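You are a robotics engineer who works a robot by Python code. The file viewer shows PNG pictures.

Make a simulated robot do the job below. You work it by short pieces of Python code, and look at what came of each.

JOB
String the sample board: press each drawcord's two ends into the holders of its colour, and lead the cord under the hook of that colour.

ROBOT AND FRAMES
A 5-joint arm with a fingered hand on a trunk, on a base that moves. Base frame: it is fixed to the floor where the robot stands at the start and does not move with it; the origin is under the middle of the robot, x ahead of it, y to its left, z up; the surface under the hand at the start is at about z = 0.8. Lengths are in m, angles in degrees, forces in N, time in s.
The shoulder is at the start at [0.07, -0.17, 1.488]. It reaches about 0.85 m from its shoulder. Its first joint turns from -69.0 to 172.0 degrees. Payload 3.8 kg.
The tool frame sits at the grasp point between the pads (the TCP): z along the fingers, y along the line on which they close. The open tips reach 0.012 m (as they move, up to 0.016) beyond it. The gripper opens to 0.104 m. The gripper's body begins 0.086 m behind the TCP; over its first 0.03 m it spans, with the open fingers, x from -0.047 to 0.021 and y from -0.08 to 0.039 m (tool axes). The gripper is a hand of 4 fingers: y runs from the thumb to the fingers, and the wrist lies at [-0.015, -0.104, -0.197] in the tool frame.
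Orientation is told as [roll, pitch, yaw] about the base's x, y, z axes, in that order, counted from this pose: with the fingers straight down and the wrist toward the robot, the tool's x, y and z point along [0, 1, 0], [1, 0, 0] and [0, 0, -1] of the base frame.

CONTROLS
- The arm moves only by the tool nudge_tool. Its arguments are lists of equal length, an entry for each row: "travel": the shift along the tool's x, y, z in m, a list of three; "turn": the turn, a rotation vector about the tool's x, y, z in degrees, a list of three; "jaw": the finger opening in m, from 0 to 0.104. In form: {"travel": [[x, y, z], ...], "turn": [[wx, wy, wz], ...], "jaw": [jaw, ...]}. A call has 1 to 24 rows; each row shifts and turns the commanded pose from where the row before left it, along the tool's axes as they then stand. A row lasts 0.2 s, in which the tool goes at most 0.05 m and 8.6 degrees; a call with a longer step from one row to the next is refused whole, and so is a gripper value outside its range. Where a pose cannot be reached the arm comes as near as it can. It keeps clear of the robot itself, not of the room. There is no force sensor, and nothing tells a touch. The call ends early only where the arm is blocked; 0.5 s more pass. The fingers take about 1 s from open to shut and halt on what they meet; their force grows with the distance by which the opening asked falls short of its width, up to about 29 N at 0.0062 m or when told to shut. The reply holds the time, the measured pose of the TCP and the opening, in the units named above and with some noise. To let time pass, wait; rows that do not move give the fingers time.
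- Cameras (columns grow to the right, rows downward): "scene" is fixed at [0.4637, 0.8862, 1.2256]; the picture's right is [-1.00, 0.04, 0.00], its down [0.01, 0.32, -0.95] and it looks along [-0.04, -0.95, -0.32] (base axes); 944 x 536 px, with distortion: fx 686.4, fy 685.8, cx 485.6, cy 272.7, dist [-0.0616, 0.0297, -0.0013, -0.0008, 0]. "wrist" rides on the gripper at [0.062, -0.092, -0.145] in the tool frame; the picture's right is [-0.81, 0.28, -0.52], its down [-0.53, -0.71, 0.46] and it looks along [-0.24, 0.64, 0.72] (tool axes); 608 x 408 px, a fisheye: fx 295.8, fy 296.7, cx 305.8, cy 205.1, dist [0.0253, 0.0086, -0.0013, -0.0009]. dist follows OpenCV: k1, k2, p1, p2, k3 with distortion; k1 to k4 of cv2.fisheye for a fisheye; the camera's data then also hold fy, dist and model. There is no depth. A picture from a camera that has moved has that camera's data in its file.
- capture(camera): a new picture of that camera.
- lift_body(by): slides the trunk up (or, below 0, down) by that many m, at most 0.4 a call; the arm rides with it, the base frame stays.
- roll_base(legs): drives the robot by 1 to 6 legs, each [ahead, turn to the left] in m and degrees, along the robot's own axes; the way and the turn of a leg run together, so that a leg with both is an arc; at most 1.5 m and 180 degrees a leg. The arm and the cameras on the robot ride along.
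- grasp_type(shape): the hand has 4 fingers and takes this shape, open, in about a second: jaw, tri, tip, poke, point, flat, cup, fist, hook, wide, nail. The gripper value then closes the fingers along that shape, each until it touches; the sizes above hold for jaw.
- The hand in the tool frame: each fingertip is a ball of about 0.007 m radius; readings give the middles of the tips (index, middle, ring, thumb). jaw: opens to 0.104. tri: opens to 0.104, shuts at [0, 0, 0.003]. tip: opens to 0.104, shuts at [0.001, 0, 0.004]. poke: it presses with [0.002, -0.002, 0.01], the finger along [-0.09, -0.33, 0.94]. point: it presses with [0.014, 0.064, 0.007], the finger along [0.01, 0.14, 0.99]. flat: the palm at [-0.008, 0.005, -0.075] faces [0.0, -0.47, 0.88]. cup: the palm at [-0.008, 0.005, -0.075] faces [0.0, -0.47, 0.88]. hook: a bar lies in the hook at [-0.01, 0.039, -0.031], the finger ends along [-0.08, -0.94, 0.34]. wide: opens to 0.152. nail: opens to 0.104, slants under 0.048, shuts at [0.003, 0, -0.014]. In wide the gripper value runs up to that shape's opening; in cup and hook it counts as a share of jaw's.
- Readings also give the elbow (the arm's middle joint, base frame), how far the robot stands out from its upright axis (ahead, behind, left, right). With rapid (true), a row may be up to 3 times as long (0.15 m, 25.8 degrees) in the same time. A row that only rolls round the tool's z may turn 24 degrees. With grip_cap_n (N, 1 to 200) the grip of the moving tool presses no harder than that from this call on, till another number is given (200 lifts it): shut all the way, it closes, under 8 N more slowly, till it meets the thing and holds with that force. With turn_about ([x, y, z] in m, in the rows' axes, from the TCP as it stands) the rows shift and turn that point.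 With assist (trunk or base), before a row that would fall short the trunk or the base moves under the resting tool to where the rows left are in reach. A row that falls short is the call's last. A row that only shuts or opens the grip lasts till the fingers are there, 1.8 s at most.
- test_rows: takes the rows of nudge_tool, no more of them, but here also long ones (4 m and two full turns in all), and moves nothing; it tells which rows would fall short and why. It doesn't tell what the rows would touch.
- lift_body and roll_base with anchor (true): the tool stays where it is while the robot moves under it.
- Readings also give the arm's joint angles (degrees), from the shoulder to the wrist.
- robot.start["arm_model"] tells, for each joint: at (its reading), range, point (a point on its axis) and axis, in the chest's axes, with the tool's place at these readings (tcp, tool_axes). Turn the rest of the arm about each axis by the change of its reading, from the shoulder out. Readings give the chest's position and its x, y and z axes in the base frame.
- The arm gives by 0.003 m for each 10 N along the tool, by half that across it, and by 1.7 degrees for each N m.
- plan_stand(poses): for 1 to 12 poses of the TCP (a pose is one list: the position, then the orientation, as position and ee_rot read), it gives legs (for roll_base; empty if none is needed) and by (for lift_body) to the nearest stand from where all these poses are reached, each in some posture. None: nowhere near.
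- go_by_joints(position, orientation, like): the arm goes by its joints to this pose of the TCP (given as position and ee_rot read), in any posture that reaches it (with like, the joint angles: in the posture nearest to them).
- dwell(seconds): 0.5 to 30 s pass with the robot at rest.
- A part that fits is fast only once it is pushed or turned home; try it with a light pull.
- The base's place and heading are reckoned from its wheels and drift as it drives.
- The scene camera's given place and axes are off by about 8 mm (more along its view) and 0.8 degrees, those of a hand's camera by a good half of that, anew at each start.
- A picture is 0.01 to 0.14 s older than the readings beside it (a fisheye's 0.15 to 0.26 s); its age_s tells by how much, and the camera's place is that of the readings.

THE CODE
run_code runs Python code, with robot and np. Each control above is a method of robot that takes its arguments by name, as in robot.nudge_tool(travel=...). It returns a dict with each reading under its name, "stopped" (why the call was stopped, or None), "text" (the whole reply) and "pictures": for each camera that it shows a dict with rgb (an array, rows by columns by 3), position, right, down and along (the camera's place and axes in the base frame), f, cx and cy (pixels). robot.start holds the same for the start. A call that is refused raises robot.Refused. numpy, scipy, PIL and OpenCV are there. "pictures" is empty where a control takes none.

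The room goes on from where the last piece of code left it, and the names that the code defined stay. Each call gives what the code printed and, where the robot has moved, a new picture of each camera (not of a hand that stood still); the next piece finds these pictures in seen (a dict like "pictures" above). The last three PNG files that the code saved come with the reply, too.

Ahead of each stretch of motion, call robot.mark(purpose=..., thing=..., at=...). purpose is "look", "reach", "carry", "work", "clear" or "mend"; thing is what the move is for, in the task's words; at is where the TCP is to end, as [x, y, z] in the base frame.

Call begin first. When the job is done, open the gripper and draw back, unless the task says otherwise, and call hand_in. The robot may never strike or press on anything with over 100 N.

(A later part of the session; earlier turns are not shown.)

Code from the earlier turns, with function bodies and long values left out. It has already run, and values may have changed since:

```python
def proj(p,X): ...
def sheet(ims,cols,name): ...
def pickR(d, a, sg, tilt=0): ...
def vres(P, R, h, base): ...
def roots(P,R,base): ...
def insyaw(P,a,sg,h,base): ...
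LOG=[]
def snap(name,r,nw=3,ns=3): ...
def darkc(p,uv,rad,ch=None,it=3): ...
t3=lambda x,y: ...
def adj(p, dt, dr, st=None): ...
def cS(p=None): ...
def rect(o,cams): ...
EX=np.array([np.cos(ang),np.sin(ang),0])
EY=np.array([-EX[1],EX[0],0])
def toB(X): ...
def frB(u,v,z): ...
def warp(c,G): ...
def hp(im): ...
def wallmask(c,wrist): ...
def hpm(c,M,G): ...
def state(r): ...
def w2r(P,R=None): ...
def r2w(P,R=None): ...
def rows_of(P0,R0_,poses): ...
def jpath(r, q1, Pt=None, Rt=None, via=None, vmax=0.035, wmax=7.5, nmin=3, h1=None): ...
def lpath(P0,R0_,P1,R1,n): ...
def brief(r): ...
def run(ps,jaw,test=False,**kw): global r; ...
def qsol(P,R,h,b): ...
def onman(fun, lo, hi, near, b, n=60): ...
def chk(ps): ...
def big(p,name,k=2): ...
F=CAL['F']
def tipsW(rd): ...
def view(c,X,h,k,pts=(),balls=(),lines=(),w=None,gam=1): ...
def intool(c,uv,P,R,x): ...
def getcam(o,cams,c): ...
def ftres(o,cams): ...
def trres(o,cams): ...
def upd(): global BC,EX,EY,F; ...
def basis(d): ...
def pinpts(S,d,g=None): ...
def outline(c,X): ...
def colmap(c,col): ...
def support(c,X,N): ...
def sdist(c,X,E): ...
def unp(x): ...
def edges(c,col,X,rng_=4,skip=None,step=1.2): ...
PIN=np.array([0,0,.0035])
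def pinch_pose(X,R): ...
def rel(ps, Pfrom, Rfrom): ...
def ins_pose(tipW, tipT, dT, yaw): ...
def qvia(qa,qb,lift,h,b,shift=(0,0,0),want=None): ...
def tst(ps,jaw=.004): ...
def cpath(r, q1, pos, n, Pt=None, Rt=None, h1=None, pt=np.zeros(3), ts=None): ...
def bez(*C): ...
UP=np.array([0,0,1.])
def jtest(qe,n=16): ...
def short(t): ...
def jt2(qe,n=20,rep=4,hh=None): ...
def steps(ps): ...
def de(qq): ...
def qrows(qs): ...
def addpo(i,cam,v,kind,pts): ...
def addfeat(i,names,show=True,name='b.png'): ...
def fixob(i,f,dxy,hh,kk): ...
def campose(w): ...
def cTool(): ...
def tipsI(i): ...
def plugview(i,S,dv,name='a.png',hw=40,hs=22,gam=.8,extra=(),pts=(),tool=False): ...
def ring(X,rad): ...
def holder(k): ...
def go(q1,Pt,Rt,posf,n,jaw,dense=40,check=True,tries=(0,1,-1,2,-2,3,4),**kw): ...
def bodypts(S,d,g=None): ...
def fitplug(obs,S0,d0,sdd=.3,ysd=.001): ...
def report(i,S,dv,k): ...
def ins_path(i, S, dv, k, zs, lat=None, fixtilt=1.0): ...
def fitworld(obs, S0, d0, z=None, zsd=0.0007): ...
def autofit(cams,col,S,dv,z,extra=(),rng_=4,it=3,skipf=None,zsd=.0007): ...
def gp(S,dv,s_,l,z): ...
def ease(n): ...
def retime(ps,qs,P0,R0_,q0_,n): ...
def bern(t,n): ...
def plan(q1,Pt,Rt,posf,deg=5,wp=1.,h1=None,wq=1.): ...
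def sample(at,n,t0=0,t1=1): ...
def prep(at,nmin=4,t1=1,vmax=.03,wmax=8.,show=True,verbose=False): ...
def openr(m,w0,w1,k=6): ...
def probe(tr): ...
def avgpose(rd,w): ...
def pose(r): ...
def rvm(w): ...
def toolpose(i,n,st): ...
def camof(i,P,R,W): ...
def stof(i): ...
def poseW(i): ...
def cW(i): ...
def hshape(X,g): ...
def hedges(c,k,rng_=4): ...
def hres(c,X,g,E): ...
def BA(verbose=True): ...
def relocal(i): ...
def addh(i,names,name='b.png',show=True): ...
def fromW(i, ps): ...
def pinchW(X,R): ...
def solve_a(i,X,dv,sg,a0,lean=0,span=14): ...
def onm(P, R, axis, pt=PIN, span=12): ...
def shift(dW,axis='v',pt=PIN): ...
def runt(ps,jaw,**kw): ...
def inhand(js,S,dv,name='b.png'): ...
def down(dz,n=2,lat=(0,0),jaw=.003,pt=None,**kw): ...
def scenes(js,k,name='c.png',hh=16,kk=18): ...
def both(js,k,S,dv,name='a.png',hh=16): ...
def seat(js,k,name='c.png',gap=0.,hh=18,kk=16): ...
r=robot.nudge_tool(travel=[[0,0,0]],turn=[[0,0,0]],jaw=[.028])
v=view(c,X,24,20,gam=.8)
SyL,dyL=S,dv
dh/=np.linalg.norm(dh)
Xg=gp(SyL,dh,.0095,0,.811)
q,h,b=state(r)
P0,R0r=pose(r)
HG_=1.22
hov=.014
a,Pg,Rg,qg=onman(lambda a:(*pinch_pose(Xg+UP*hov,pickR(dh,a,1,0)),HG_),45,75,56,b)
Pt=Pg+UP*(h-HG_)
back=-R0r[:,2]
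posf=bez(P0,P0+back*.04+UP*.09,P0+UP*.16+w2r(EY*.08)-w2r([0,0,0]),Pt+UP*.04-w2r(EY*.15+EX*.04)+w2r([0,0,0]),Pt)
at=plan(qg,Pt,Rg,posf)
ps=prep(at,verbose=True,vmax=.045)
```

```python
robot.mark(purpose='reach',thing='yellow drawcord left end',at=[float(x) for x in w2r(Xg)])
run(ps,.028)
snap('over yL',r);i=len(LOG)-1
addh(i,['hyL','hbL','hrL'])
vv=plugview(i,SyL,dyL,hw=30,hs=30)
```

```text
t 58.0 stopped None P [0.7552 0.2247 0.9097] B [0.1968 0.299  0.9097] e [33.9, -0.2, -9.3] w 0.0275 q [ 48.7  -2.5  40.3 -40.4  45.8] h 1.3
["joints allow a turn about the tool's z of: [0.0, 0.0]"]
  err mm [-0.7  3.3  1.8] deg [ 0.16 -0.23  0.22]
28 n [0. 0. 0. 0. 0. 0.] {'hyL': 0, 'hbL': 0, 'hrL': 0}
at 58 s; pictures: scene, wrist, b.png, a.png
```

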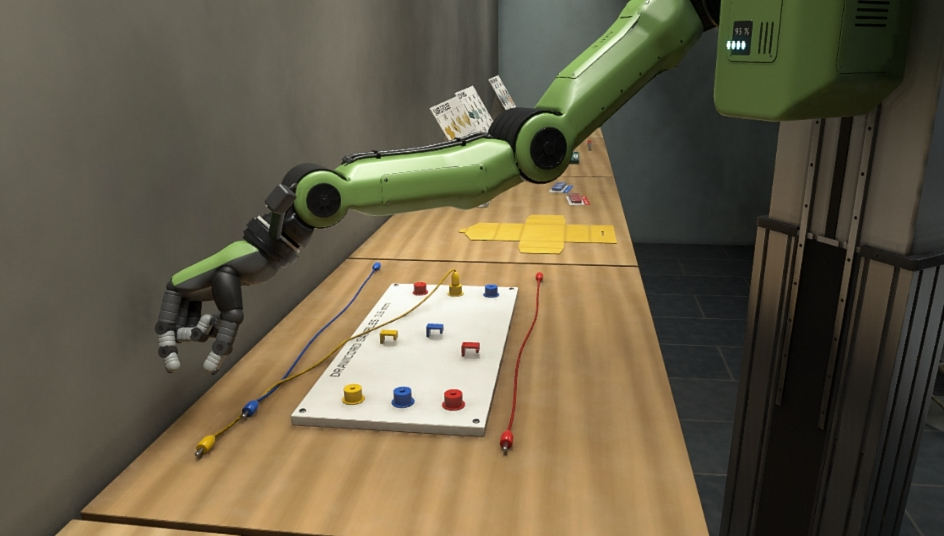

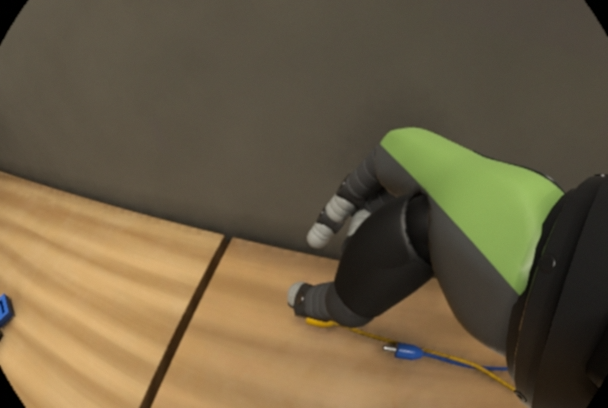

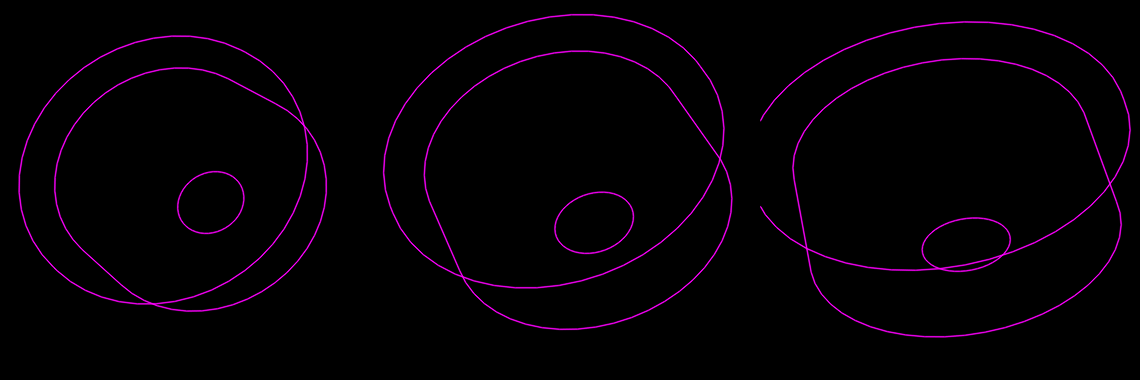

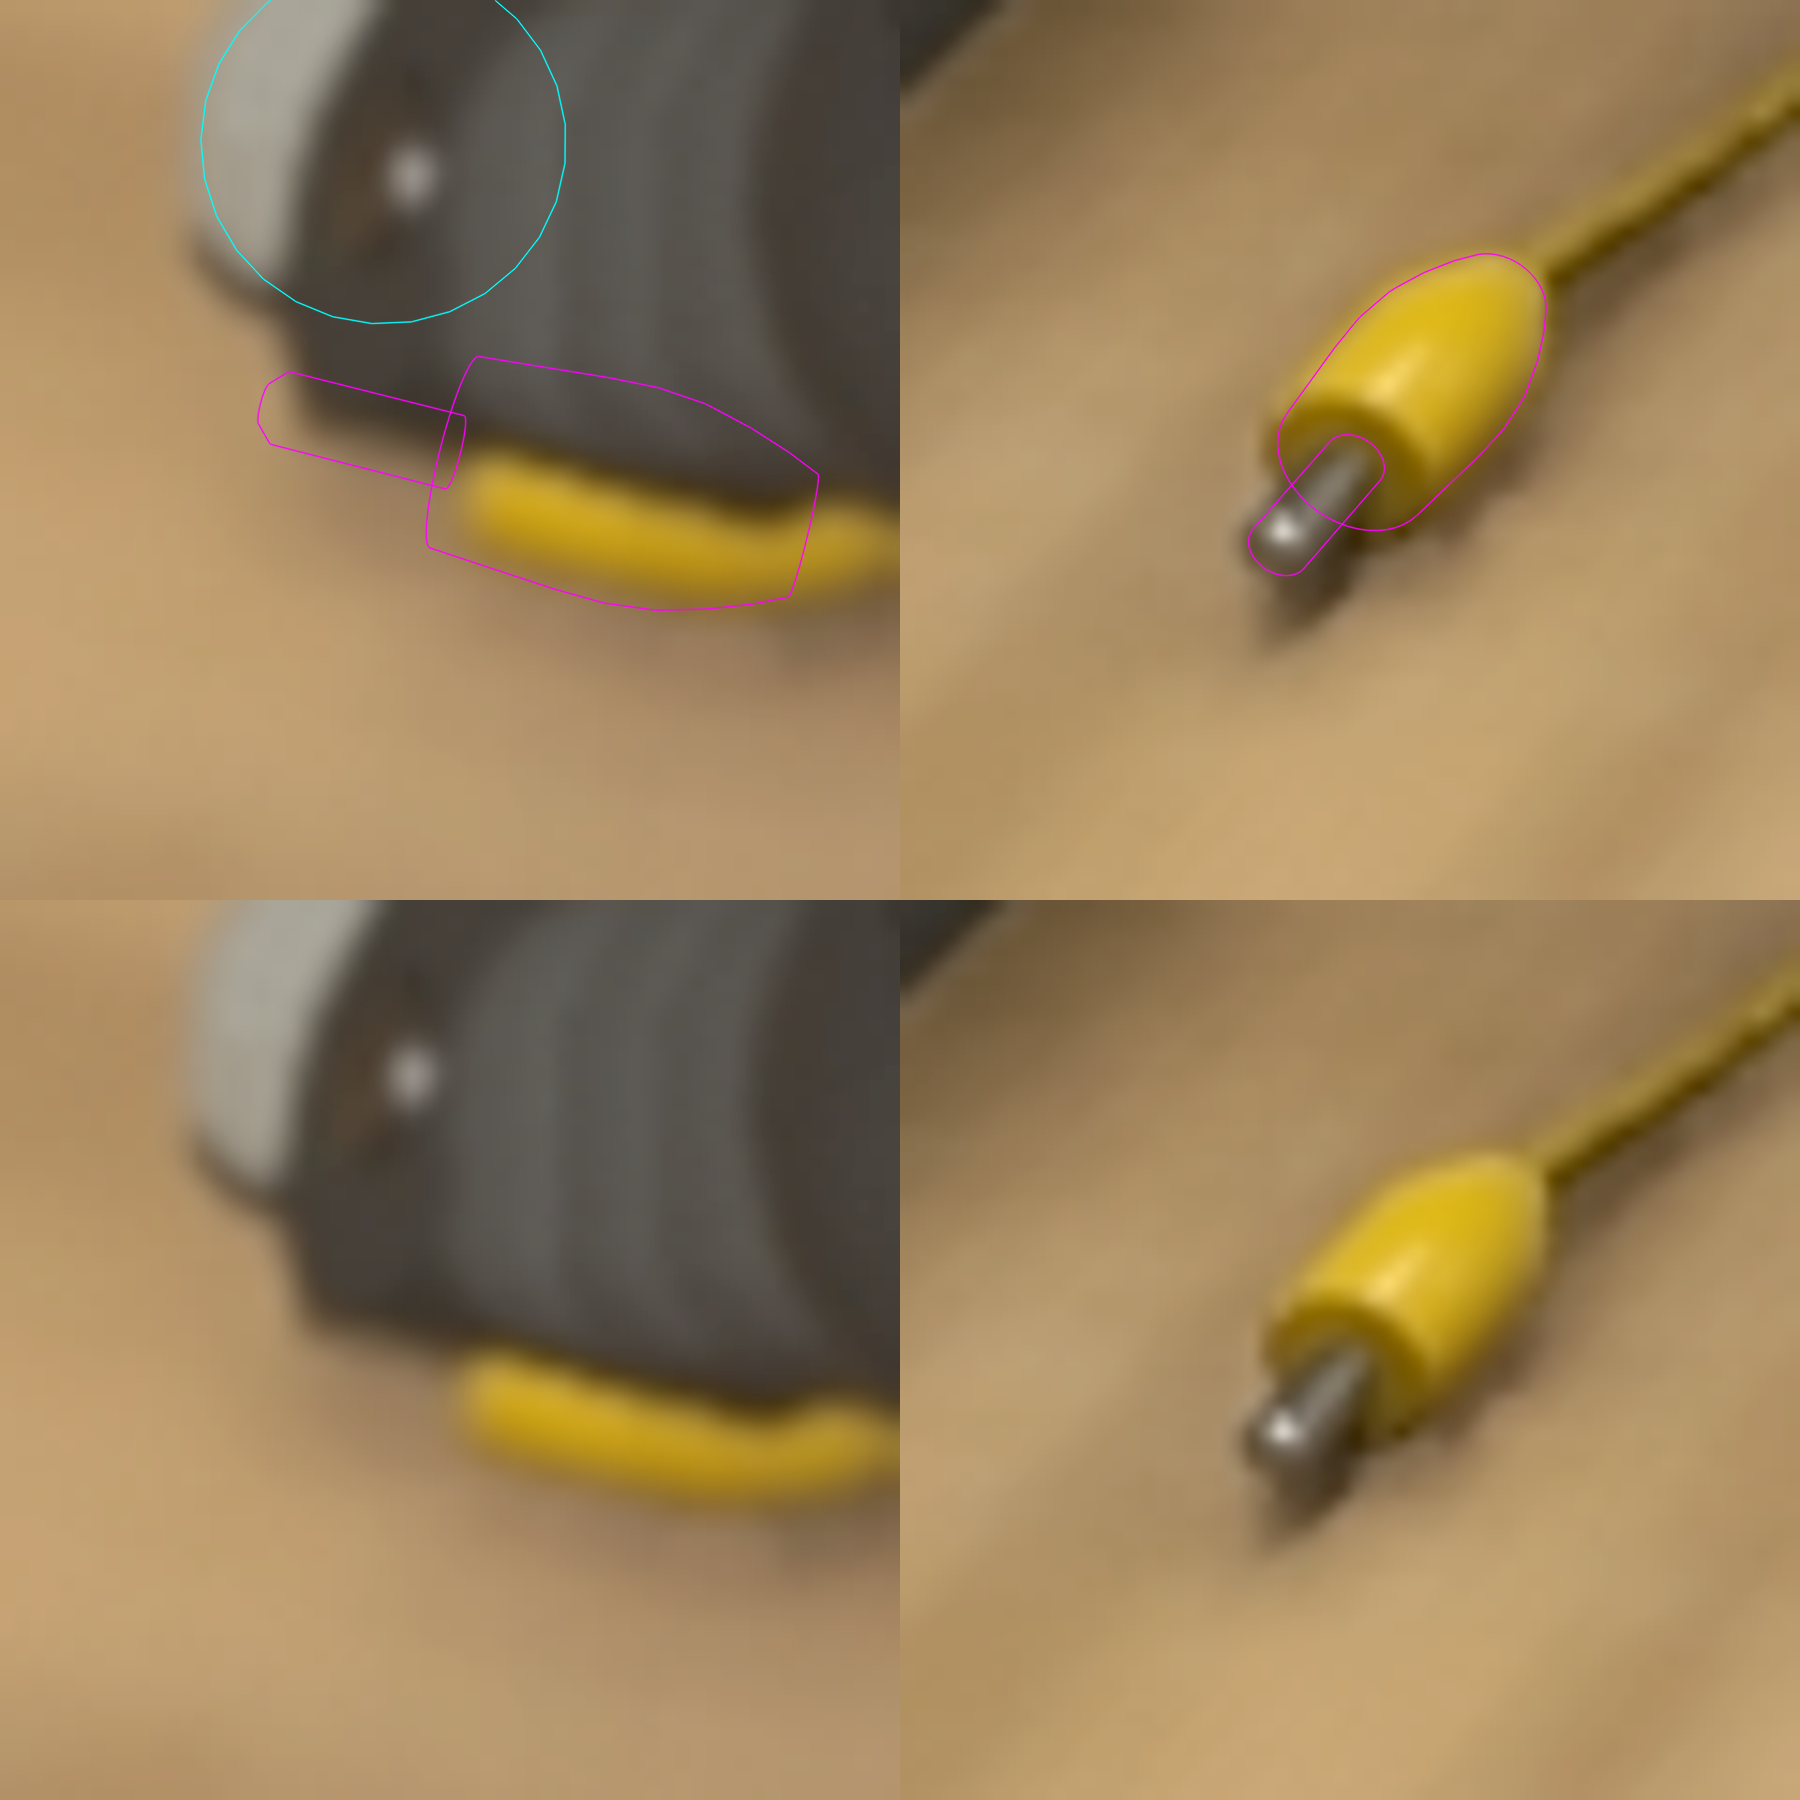

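```python
r=robot.lift_body(by=-.08);brief(r)
snap('near yL',r);i=len(LOG)-1
vv=plugview(i,SyL,dyL,hw=30,hs=30)
seat([27,28],'yR')
```

```text
t 59.6 stopped None P [0.7555 0.2233 0.8295] B [0.1973 0.2977 0.8295] e [33.9, -0.2, -9.4] w 0.0275 q [ 48.5  -2.4  40.4 -40.3  45.9] h 1.2219
at 60 s; pictures: scene, wrist, a.png, c.png
```

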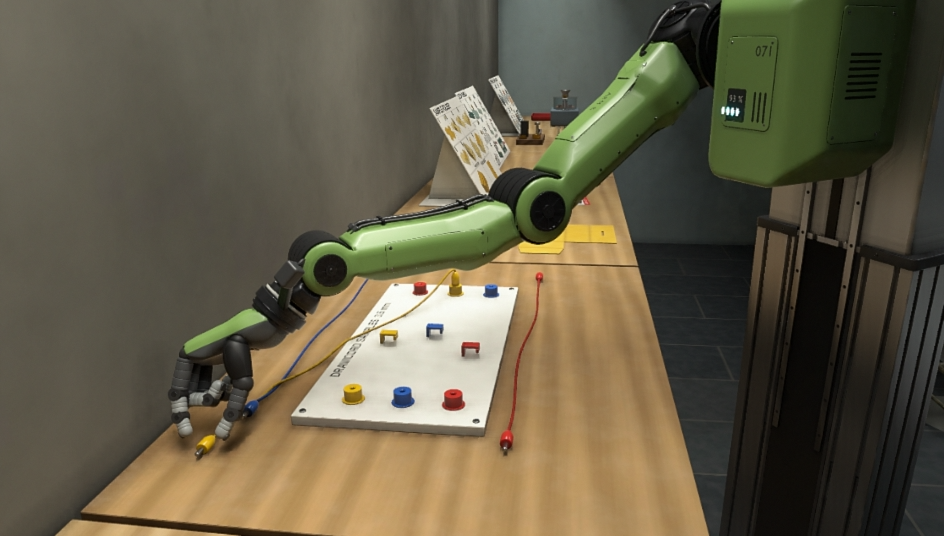

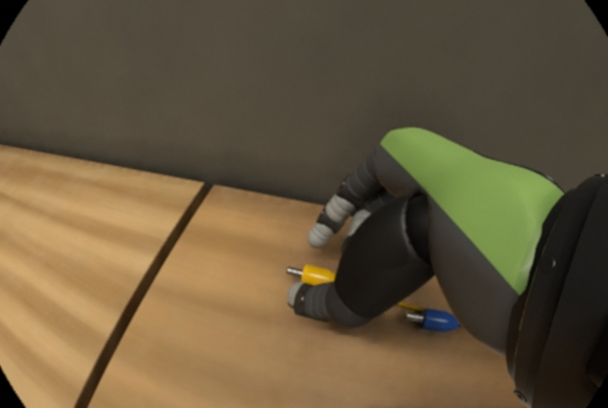

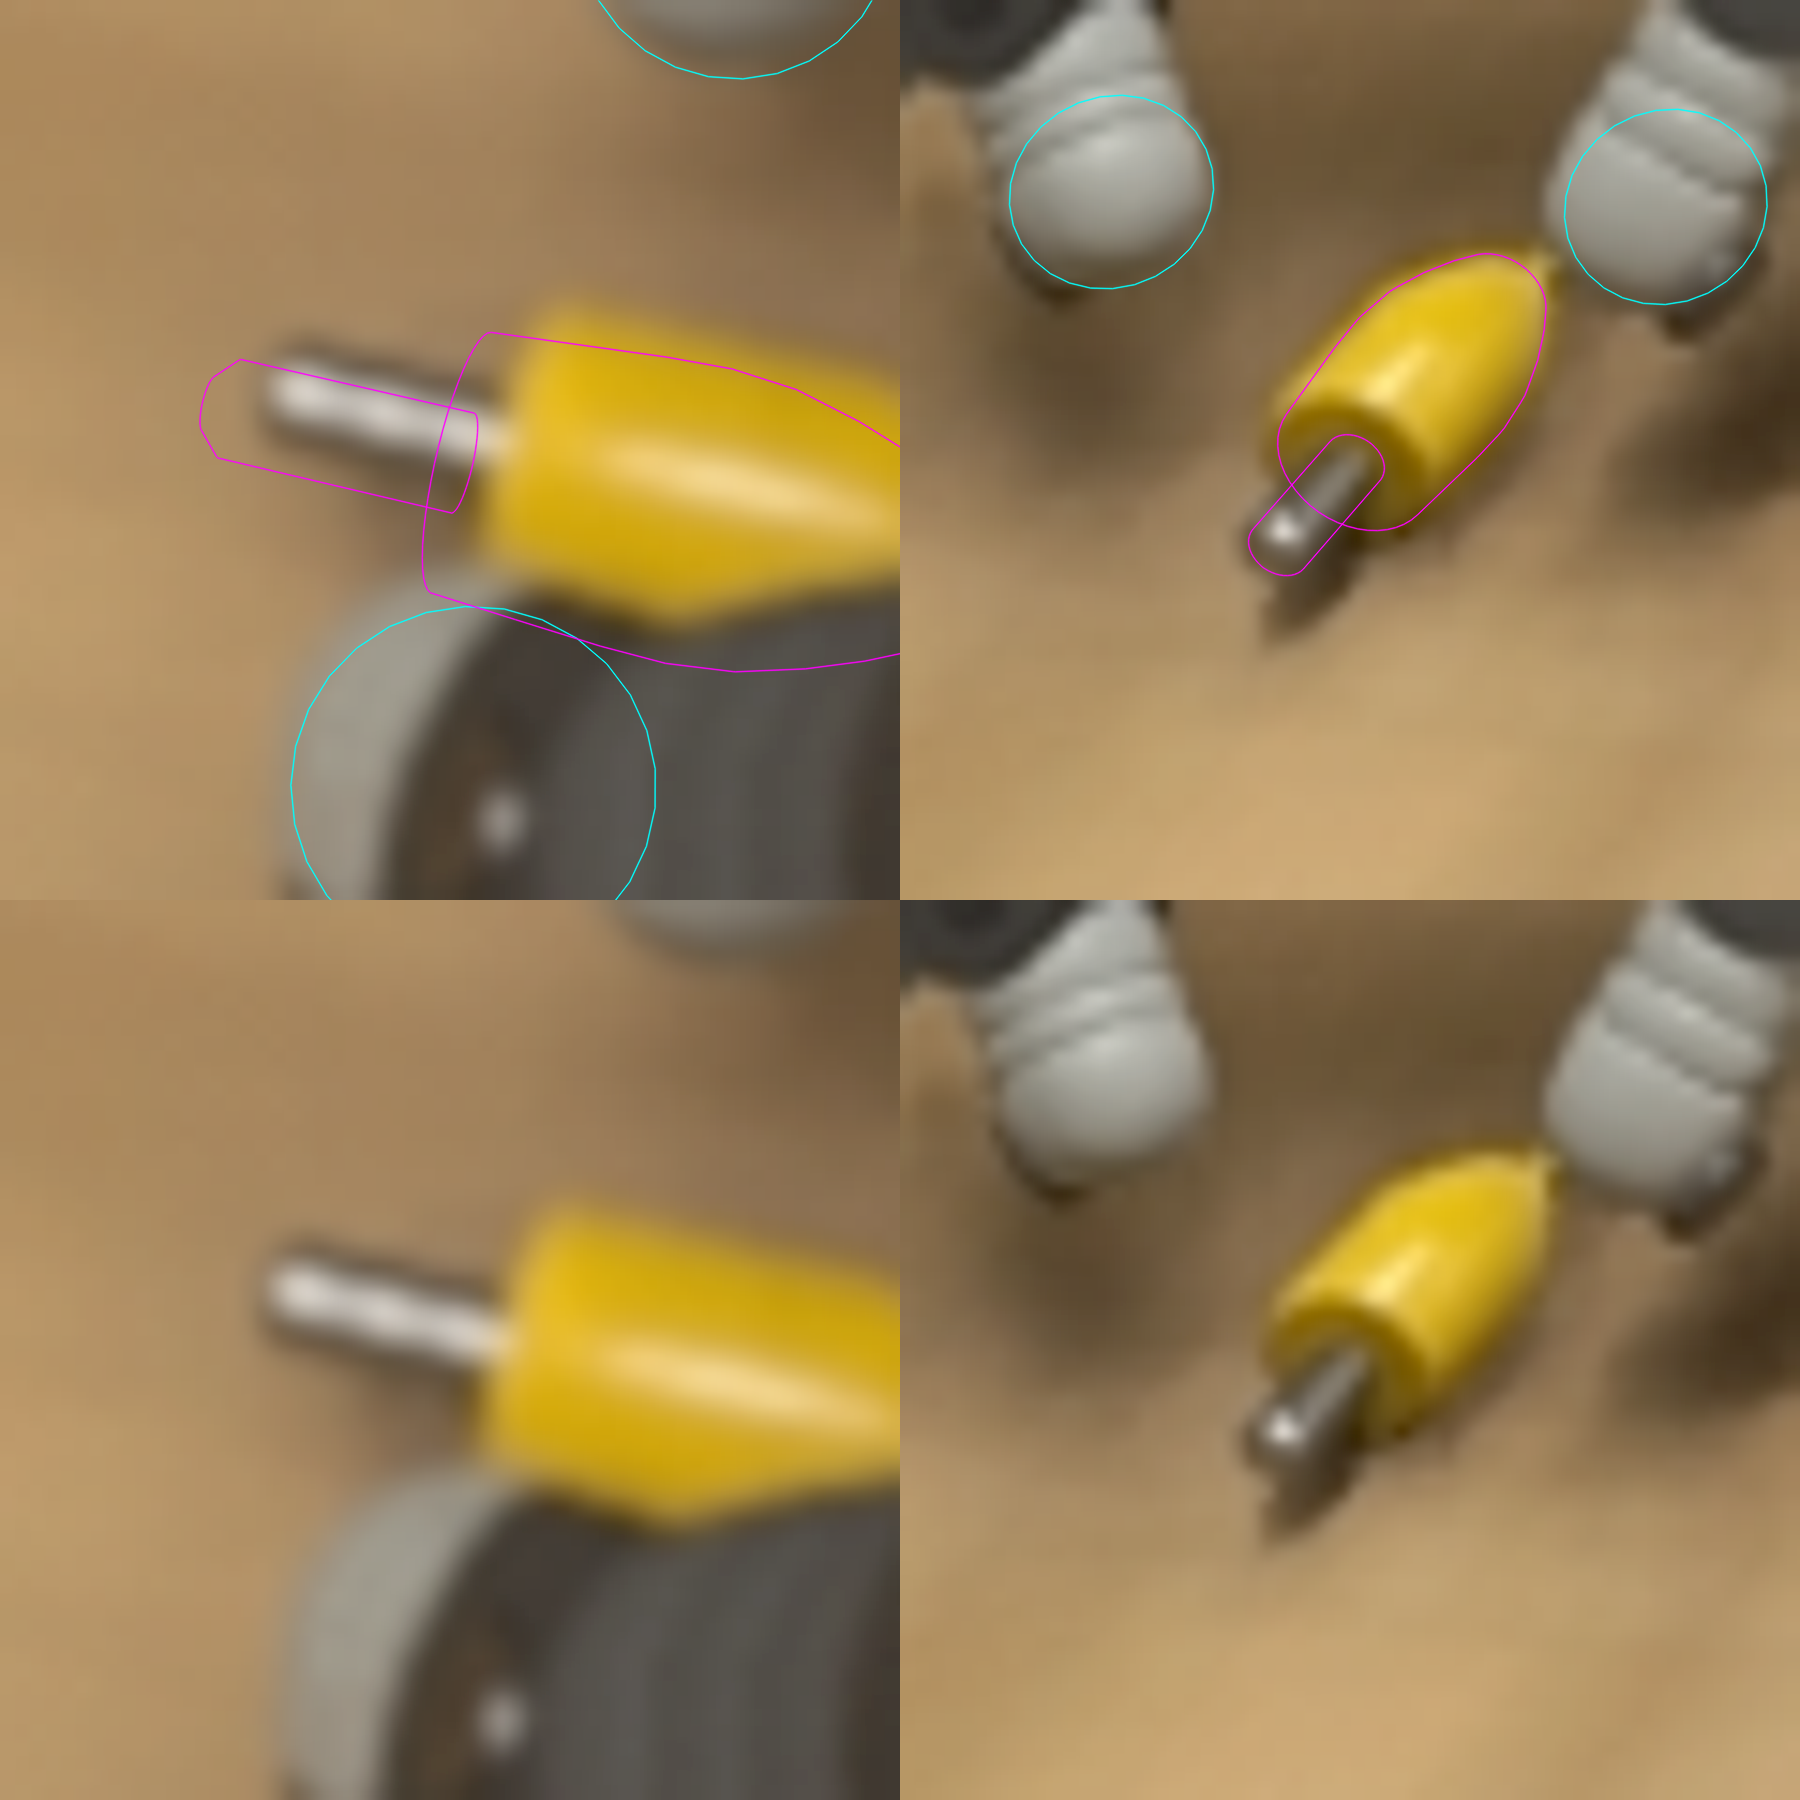

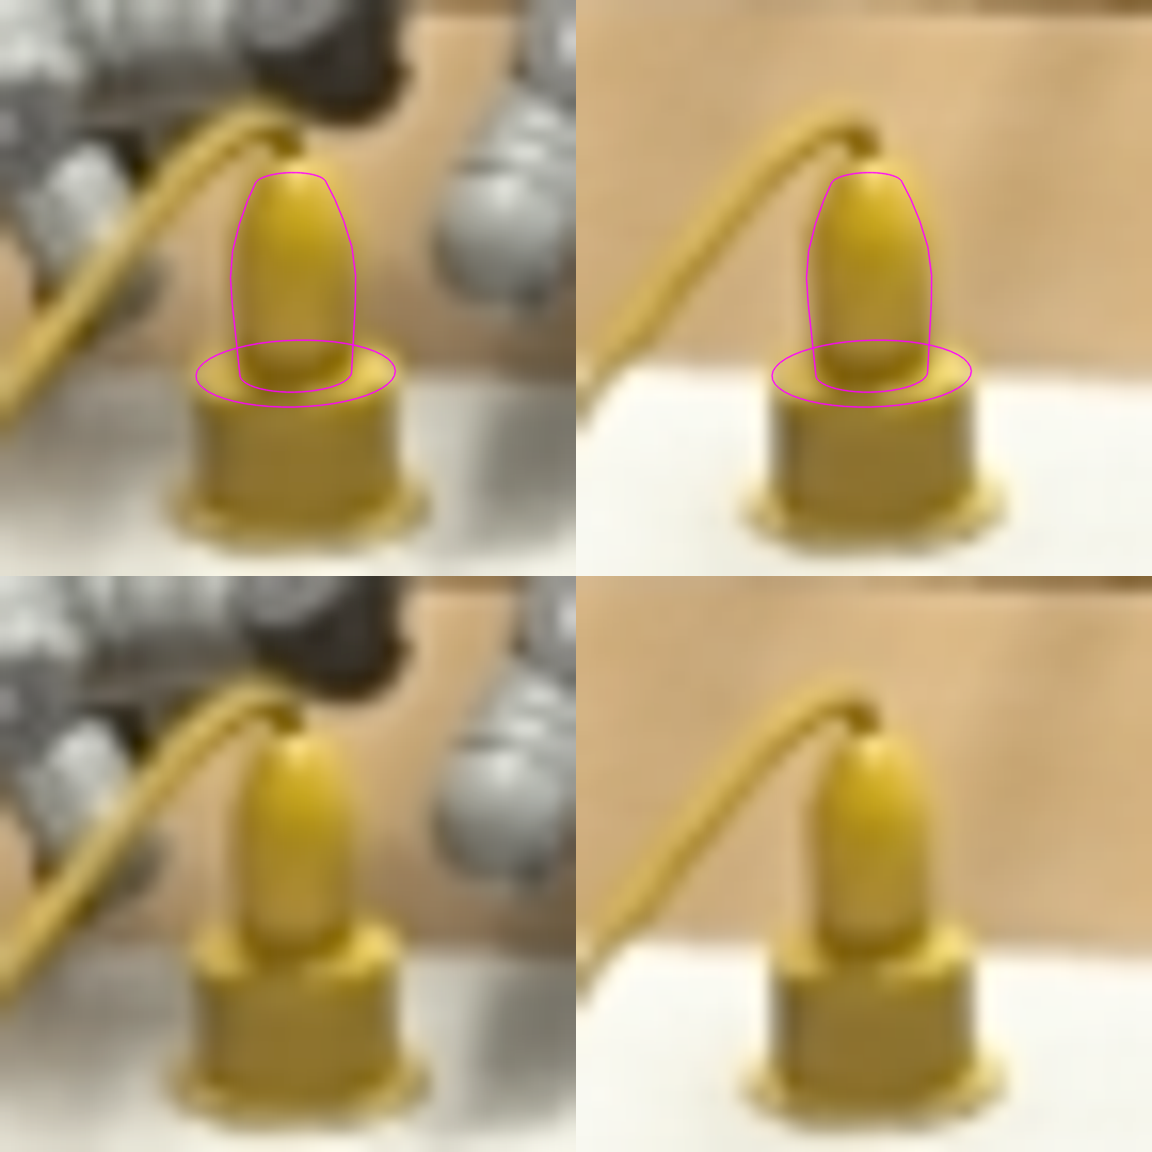

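```python
def tipoff(i,v,pts):
    # scene pixel offset (seen - predicted) from the fingertip centres marked in view v
    c=cS(LOG[i]['s']);T=tipsI(i)[[0,3]];return np.mean([v.inv(*p)-proj(c,t) for p,t in zip(pts,T)],0)
def shifted(c,o): c=dict(c);c['cx']=c['cx']+o[0];c['cy']=c['cy']+o[1];return c
o=tipoff(i,vv[1],[(207,175),(745,198)]);print(o)
cs_=shifted(cS(LOG[i]['s']),o);cw=cW(i)
ex=[(cs_,'tip',v.inv(305,640)),(cs_,'sh',v.inv(392,540)),(cw,'tip',vv[0].inv(266,385)),(cw,'sh',vv[0].inv(522,443))]
uth=vv[0].inv(0,560)[1]
S,dv=autofit([cs_,cw],'y',SyL-dyL*.003,dyL,.809,extra=ex,zsd=.003,skipf=lambda c,p:c['model']=='fisheye' and (p[1]>uth or p[0]>333))
sheet([view(cc,S,30,15,gam=.8,lines=[outline(cc,bodypts(S,dv)),outline(cc,pinpts(S,dv))]) for cc in (cw,cs_)],2,'a.png')
P,R=poseW(i);print('pinch',toB(P+R@PIN),'tips',toB(tipsI(i)[[0,3]]))
```

```text
[-0.8319 -0.8211]
S [0.1995 0.305  0.8078] mid z 0.8082 heading 80.2 pitch -1.8 cost 95.4
S [0.1996 0.305  0.8074] mid z 0.8076 heading 81.5 pitch -0.9 cost 59.3
S [0.1997 0.3052 0.8071] mid z 0.8072 heading 82.9 pitch -0.3 cost 52.2
pinch [0.1973 0.2996 0.8266] tips [[0.2185 0.3001 0.8257]
 [0.175  0.2991 0.8273]]
at 60 s; pictures: a.png
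```

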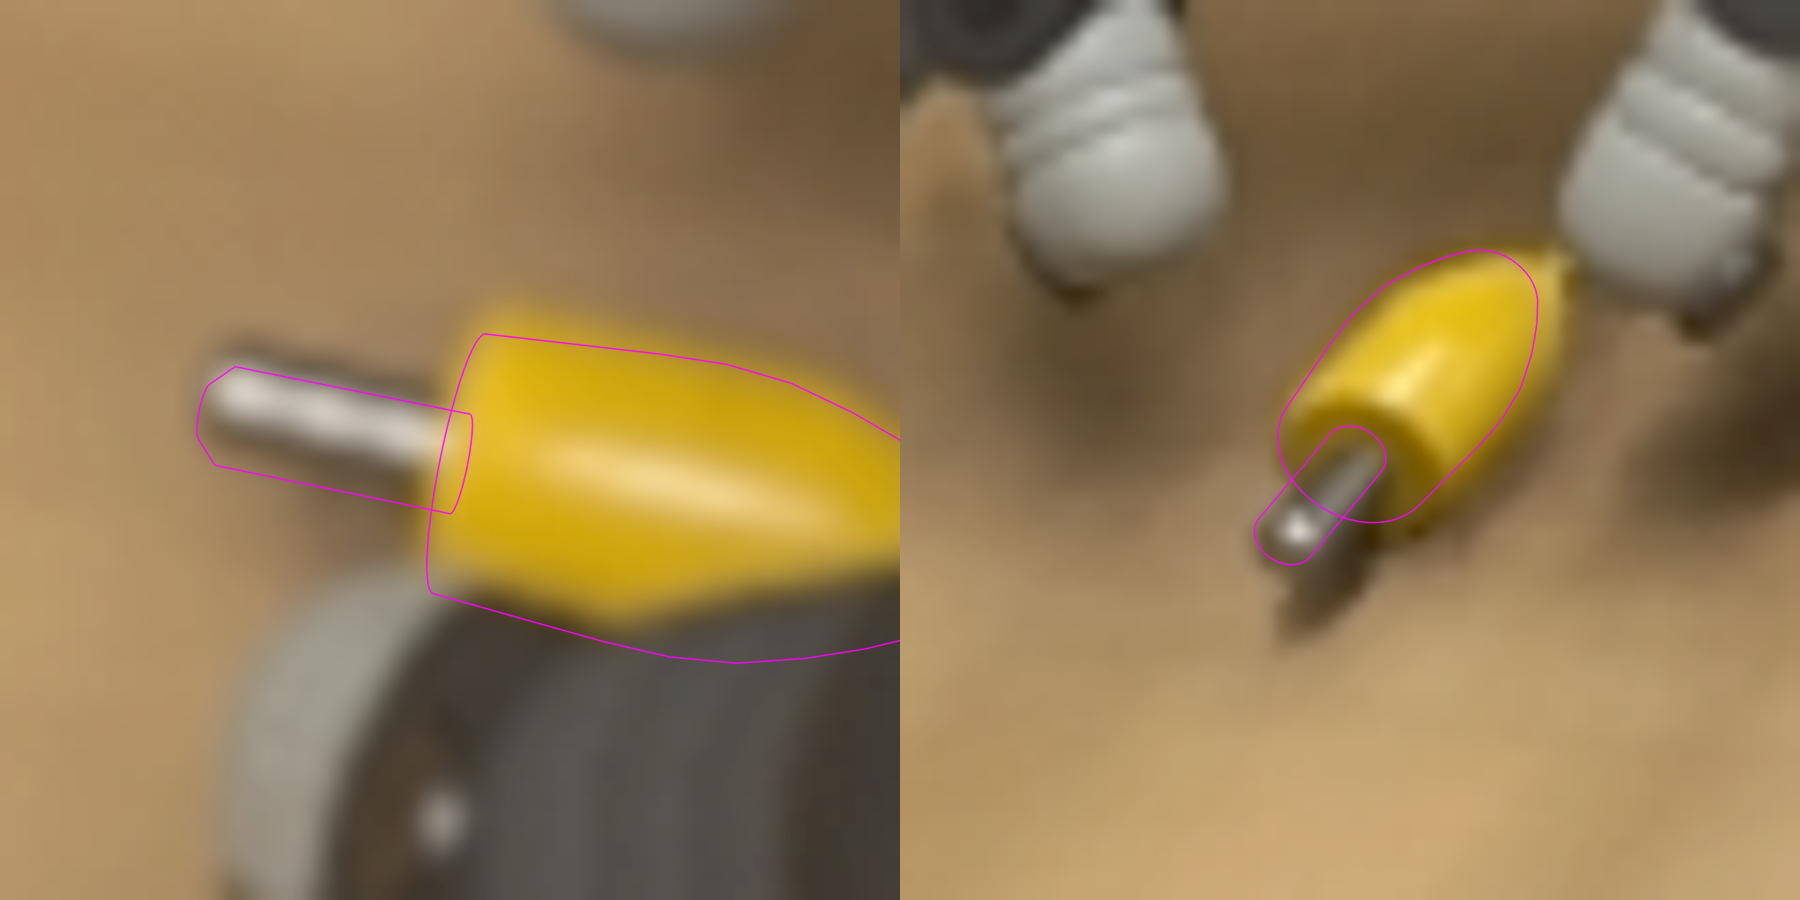

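```python
OW=np.array([-.6,-1.7]);cw=shifted(cW(i),OW)
ex=[(cs_,'tip',v.inv(305,640)),(cs_,'sh',v.inv(392,540)),(cw,'tip',vv[0].inv(266,385)),(cw,'sh',vv[0].inv(522,443))]
S,dv=autofit([cs_,cw],'y',S,dyL,.809,extra=ex,zsd=.003,skipf=lambda c,p:c['model']=='fisheye' and (p[1]>uth or p[0]>333))
sheet([view(cc,S,45,10,gam=.8,lines=[outline(cc,bodypts(S,dv)),outline(cc,pinpts(S,dv))],balls=[(t,.007) for t in tipsI(i)[[0,3]]]) for cc in (cw,cs_)],2,'a.png')
```

```text
S [0.1994 0.3046 0.8068] mid z 0.807 heading 80.7 pitch -0.8 cost 52.6
S [0.1995 0.3047 0.8066] mid z 0.8067 heading 81.4 pitch -0.6 cost 42.1
S [0.1995 0.3048 0.8065] mid z 0.8065 heading 82.1 pitch 0.1 cost 37.7
at 60 s; pictures: a.png
```

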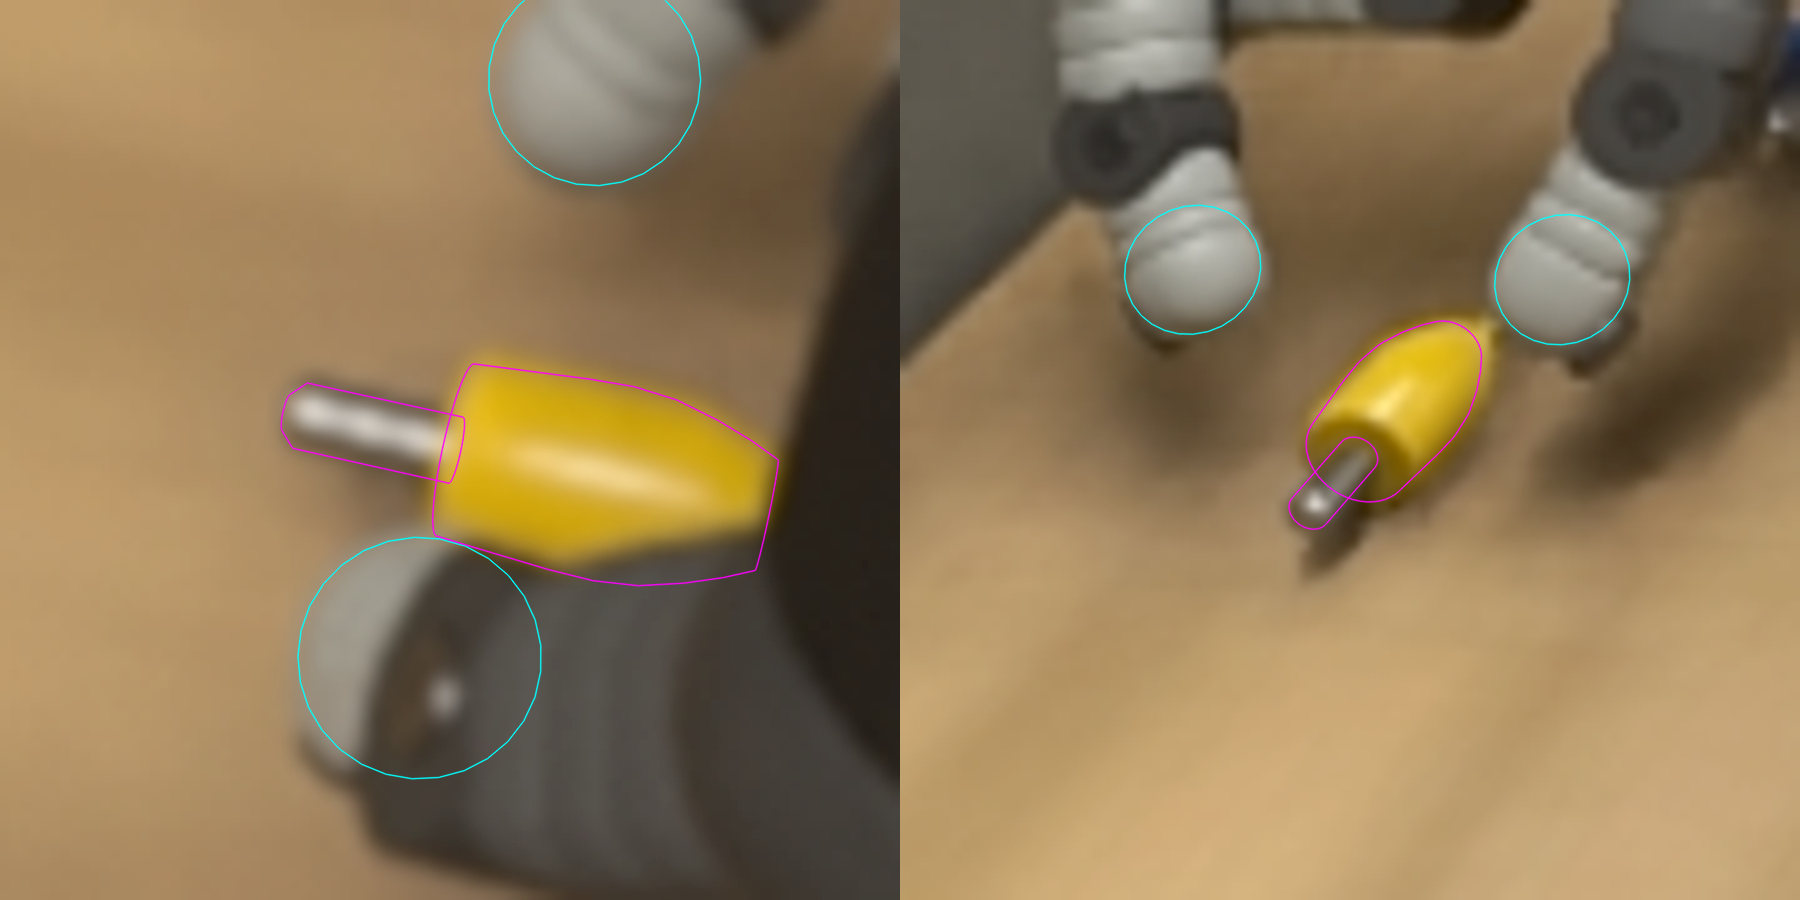

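```python
S=frB(.1982,.3042,.807);dv=EY.copy();SyL,dyL=S,dv
dW=.0012*EX-.0049*EY
ps=shift([dW*.7-UP*.007,dW-UP*.014,dW-UP*.018],axis='y')
runt(ps,.028)
snap('at yL',r);i=len(LOG)-1
def tv(i,S,dv,oS=(0,0),name='a.png',hw=45,hs=45,extra=(),balls=True):
    out=[];T=tipsI(i)[[0,3]]
    for cc,h_ in ((shifted(cW(i),OW),hw),(shifted(cS(LOG[i]['s']),oS),hs)):
        out.append(view(cc,S,h_,450//h_,gam=.8,lines=[outline(cc,bodypts(S,dv)),outline(cc,pinpts(S,dv))]+list(extra),balls=[(t,.007) for t in T] if balls else ()))
    sheet(out,2,name);return out
tv(i,S,dv,o);P,R=poseW(i);print('pinch',toB(P+R@PIN),'tips',toB(tipsI(i)[[0,3]]))
```

```text
turns [-0.4 -0.6 -0.7]
t 60.5 stopped None P [0.7564 0.218  0.8132] B [0.1991 0.2926 0.8132] e [33.1, -0.3, -9.2] w 0.0275 q [ 49.4  -2.   35.5 -36.6  45.4] h 1.222
["joints allow a turn about the tool's z of: [0.0, 0.0]"]
  err mm [ 0.5 -0.3  1.7] deg [-0.12 -0.07  0.07]
pinch [0.1991 0.2945 0.8103] tips [[0.2203 0.295  0.8095]
 [0.1768 0.294  0.8109]]
at 61 s; pictures: scene, wrist, a.png
```

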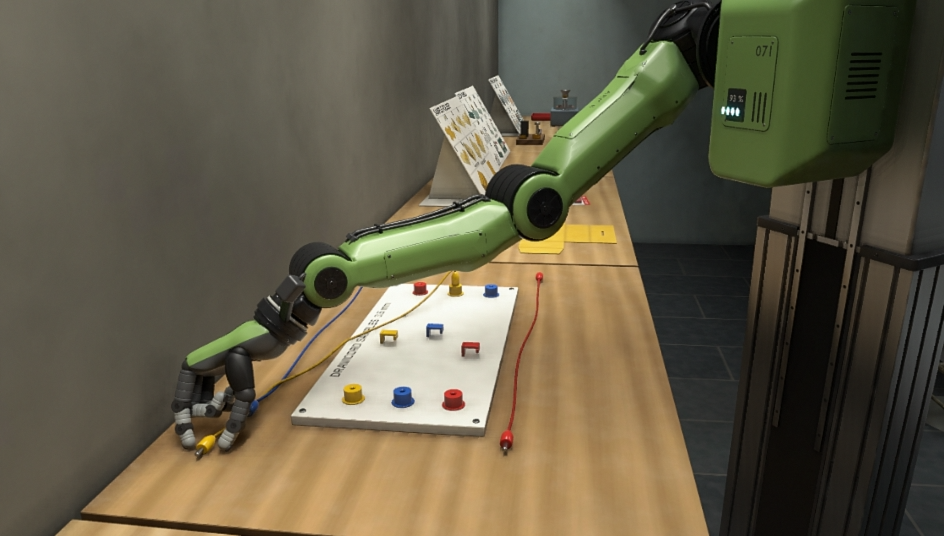

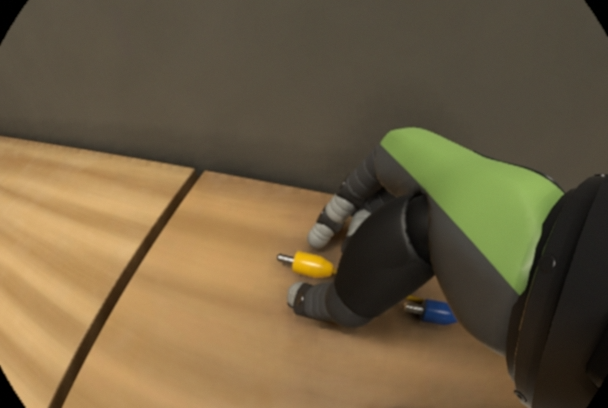

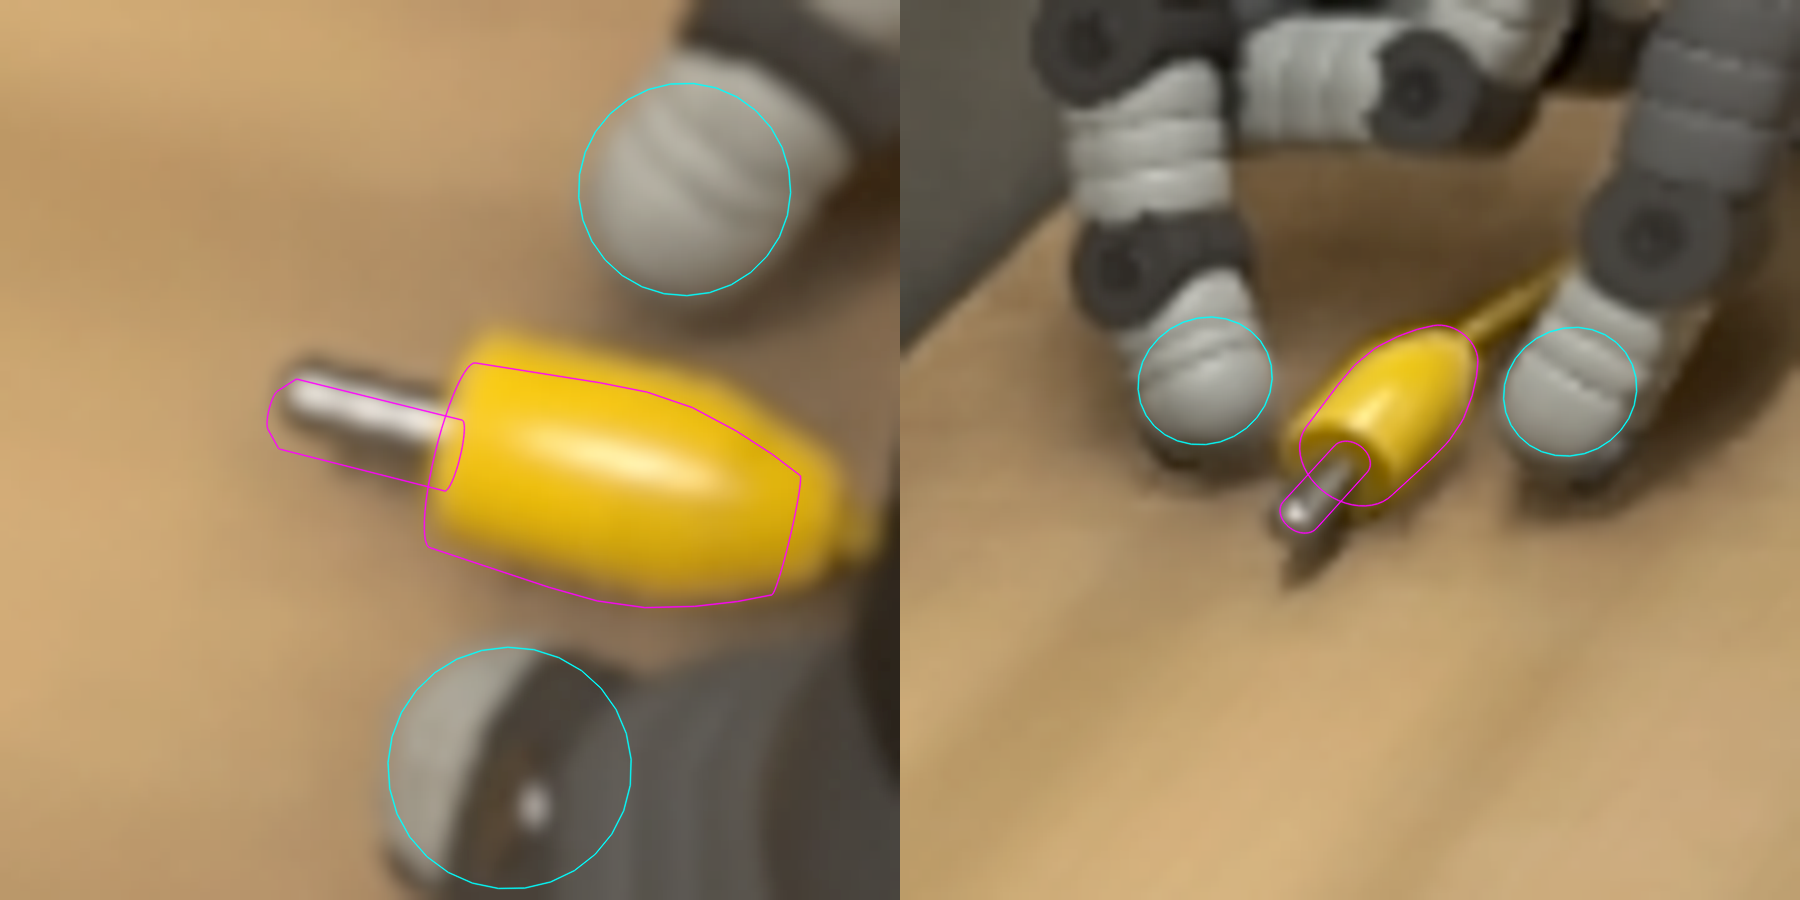

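```python
r=robot.nudge_tool(travel=[[0,0,0]],turn=[[0,0,0]],jaw=[.003]);brief(r)
snap('grip yL',r);i=len(LOG)-1
S=frB(.1995,.3045,.808)
vv=tv(i,S,dv,o);P,R=poseW(i);print('pinch',toB(P+R@PIN),'tips',toB(tipsI(i)[[0,3]]))
```

```text
t 61.2 stopped None P [0.756  0.2178 0.8134] B [0.1987 0.2923 0.8134] e [33.1, -0.2, -9.3] w 0.009 q [ 49.4  -2.   35.6 -36.8  45.4] h 1.2219
["joints allow a turn about the tool's z of: [0.0, 0.0]"]
pinch [0.1987 0.2943 0.8105] tips [[0.2096 0.2966 0.8092]
 [0.1813 0.2955 0.8103]]
at 61 s; pictures: scene, wrist, a.png
```

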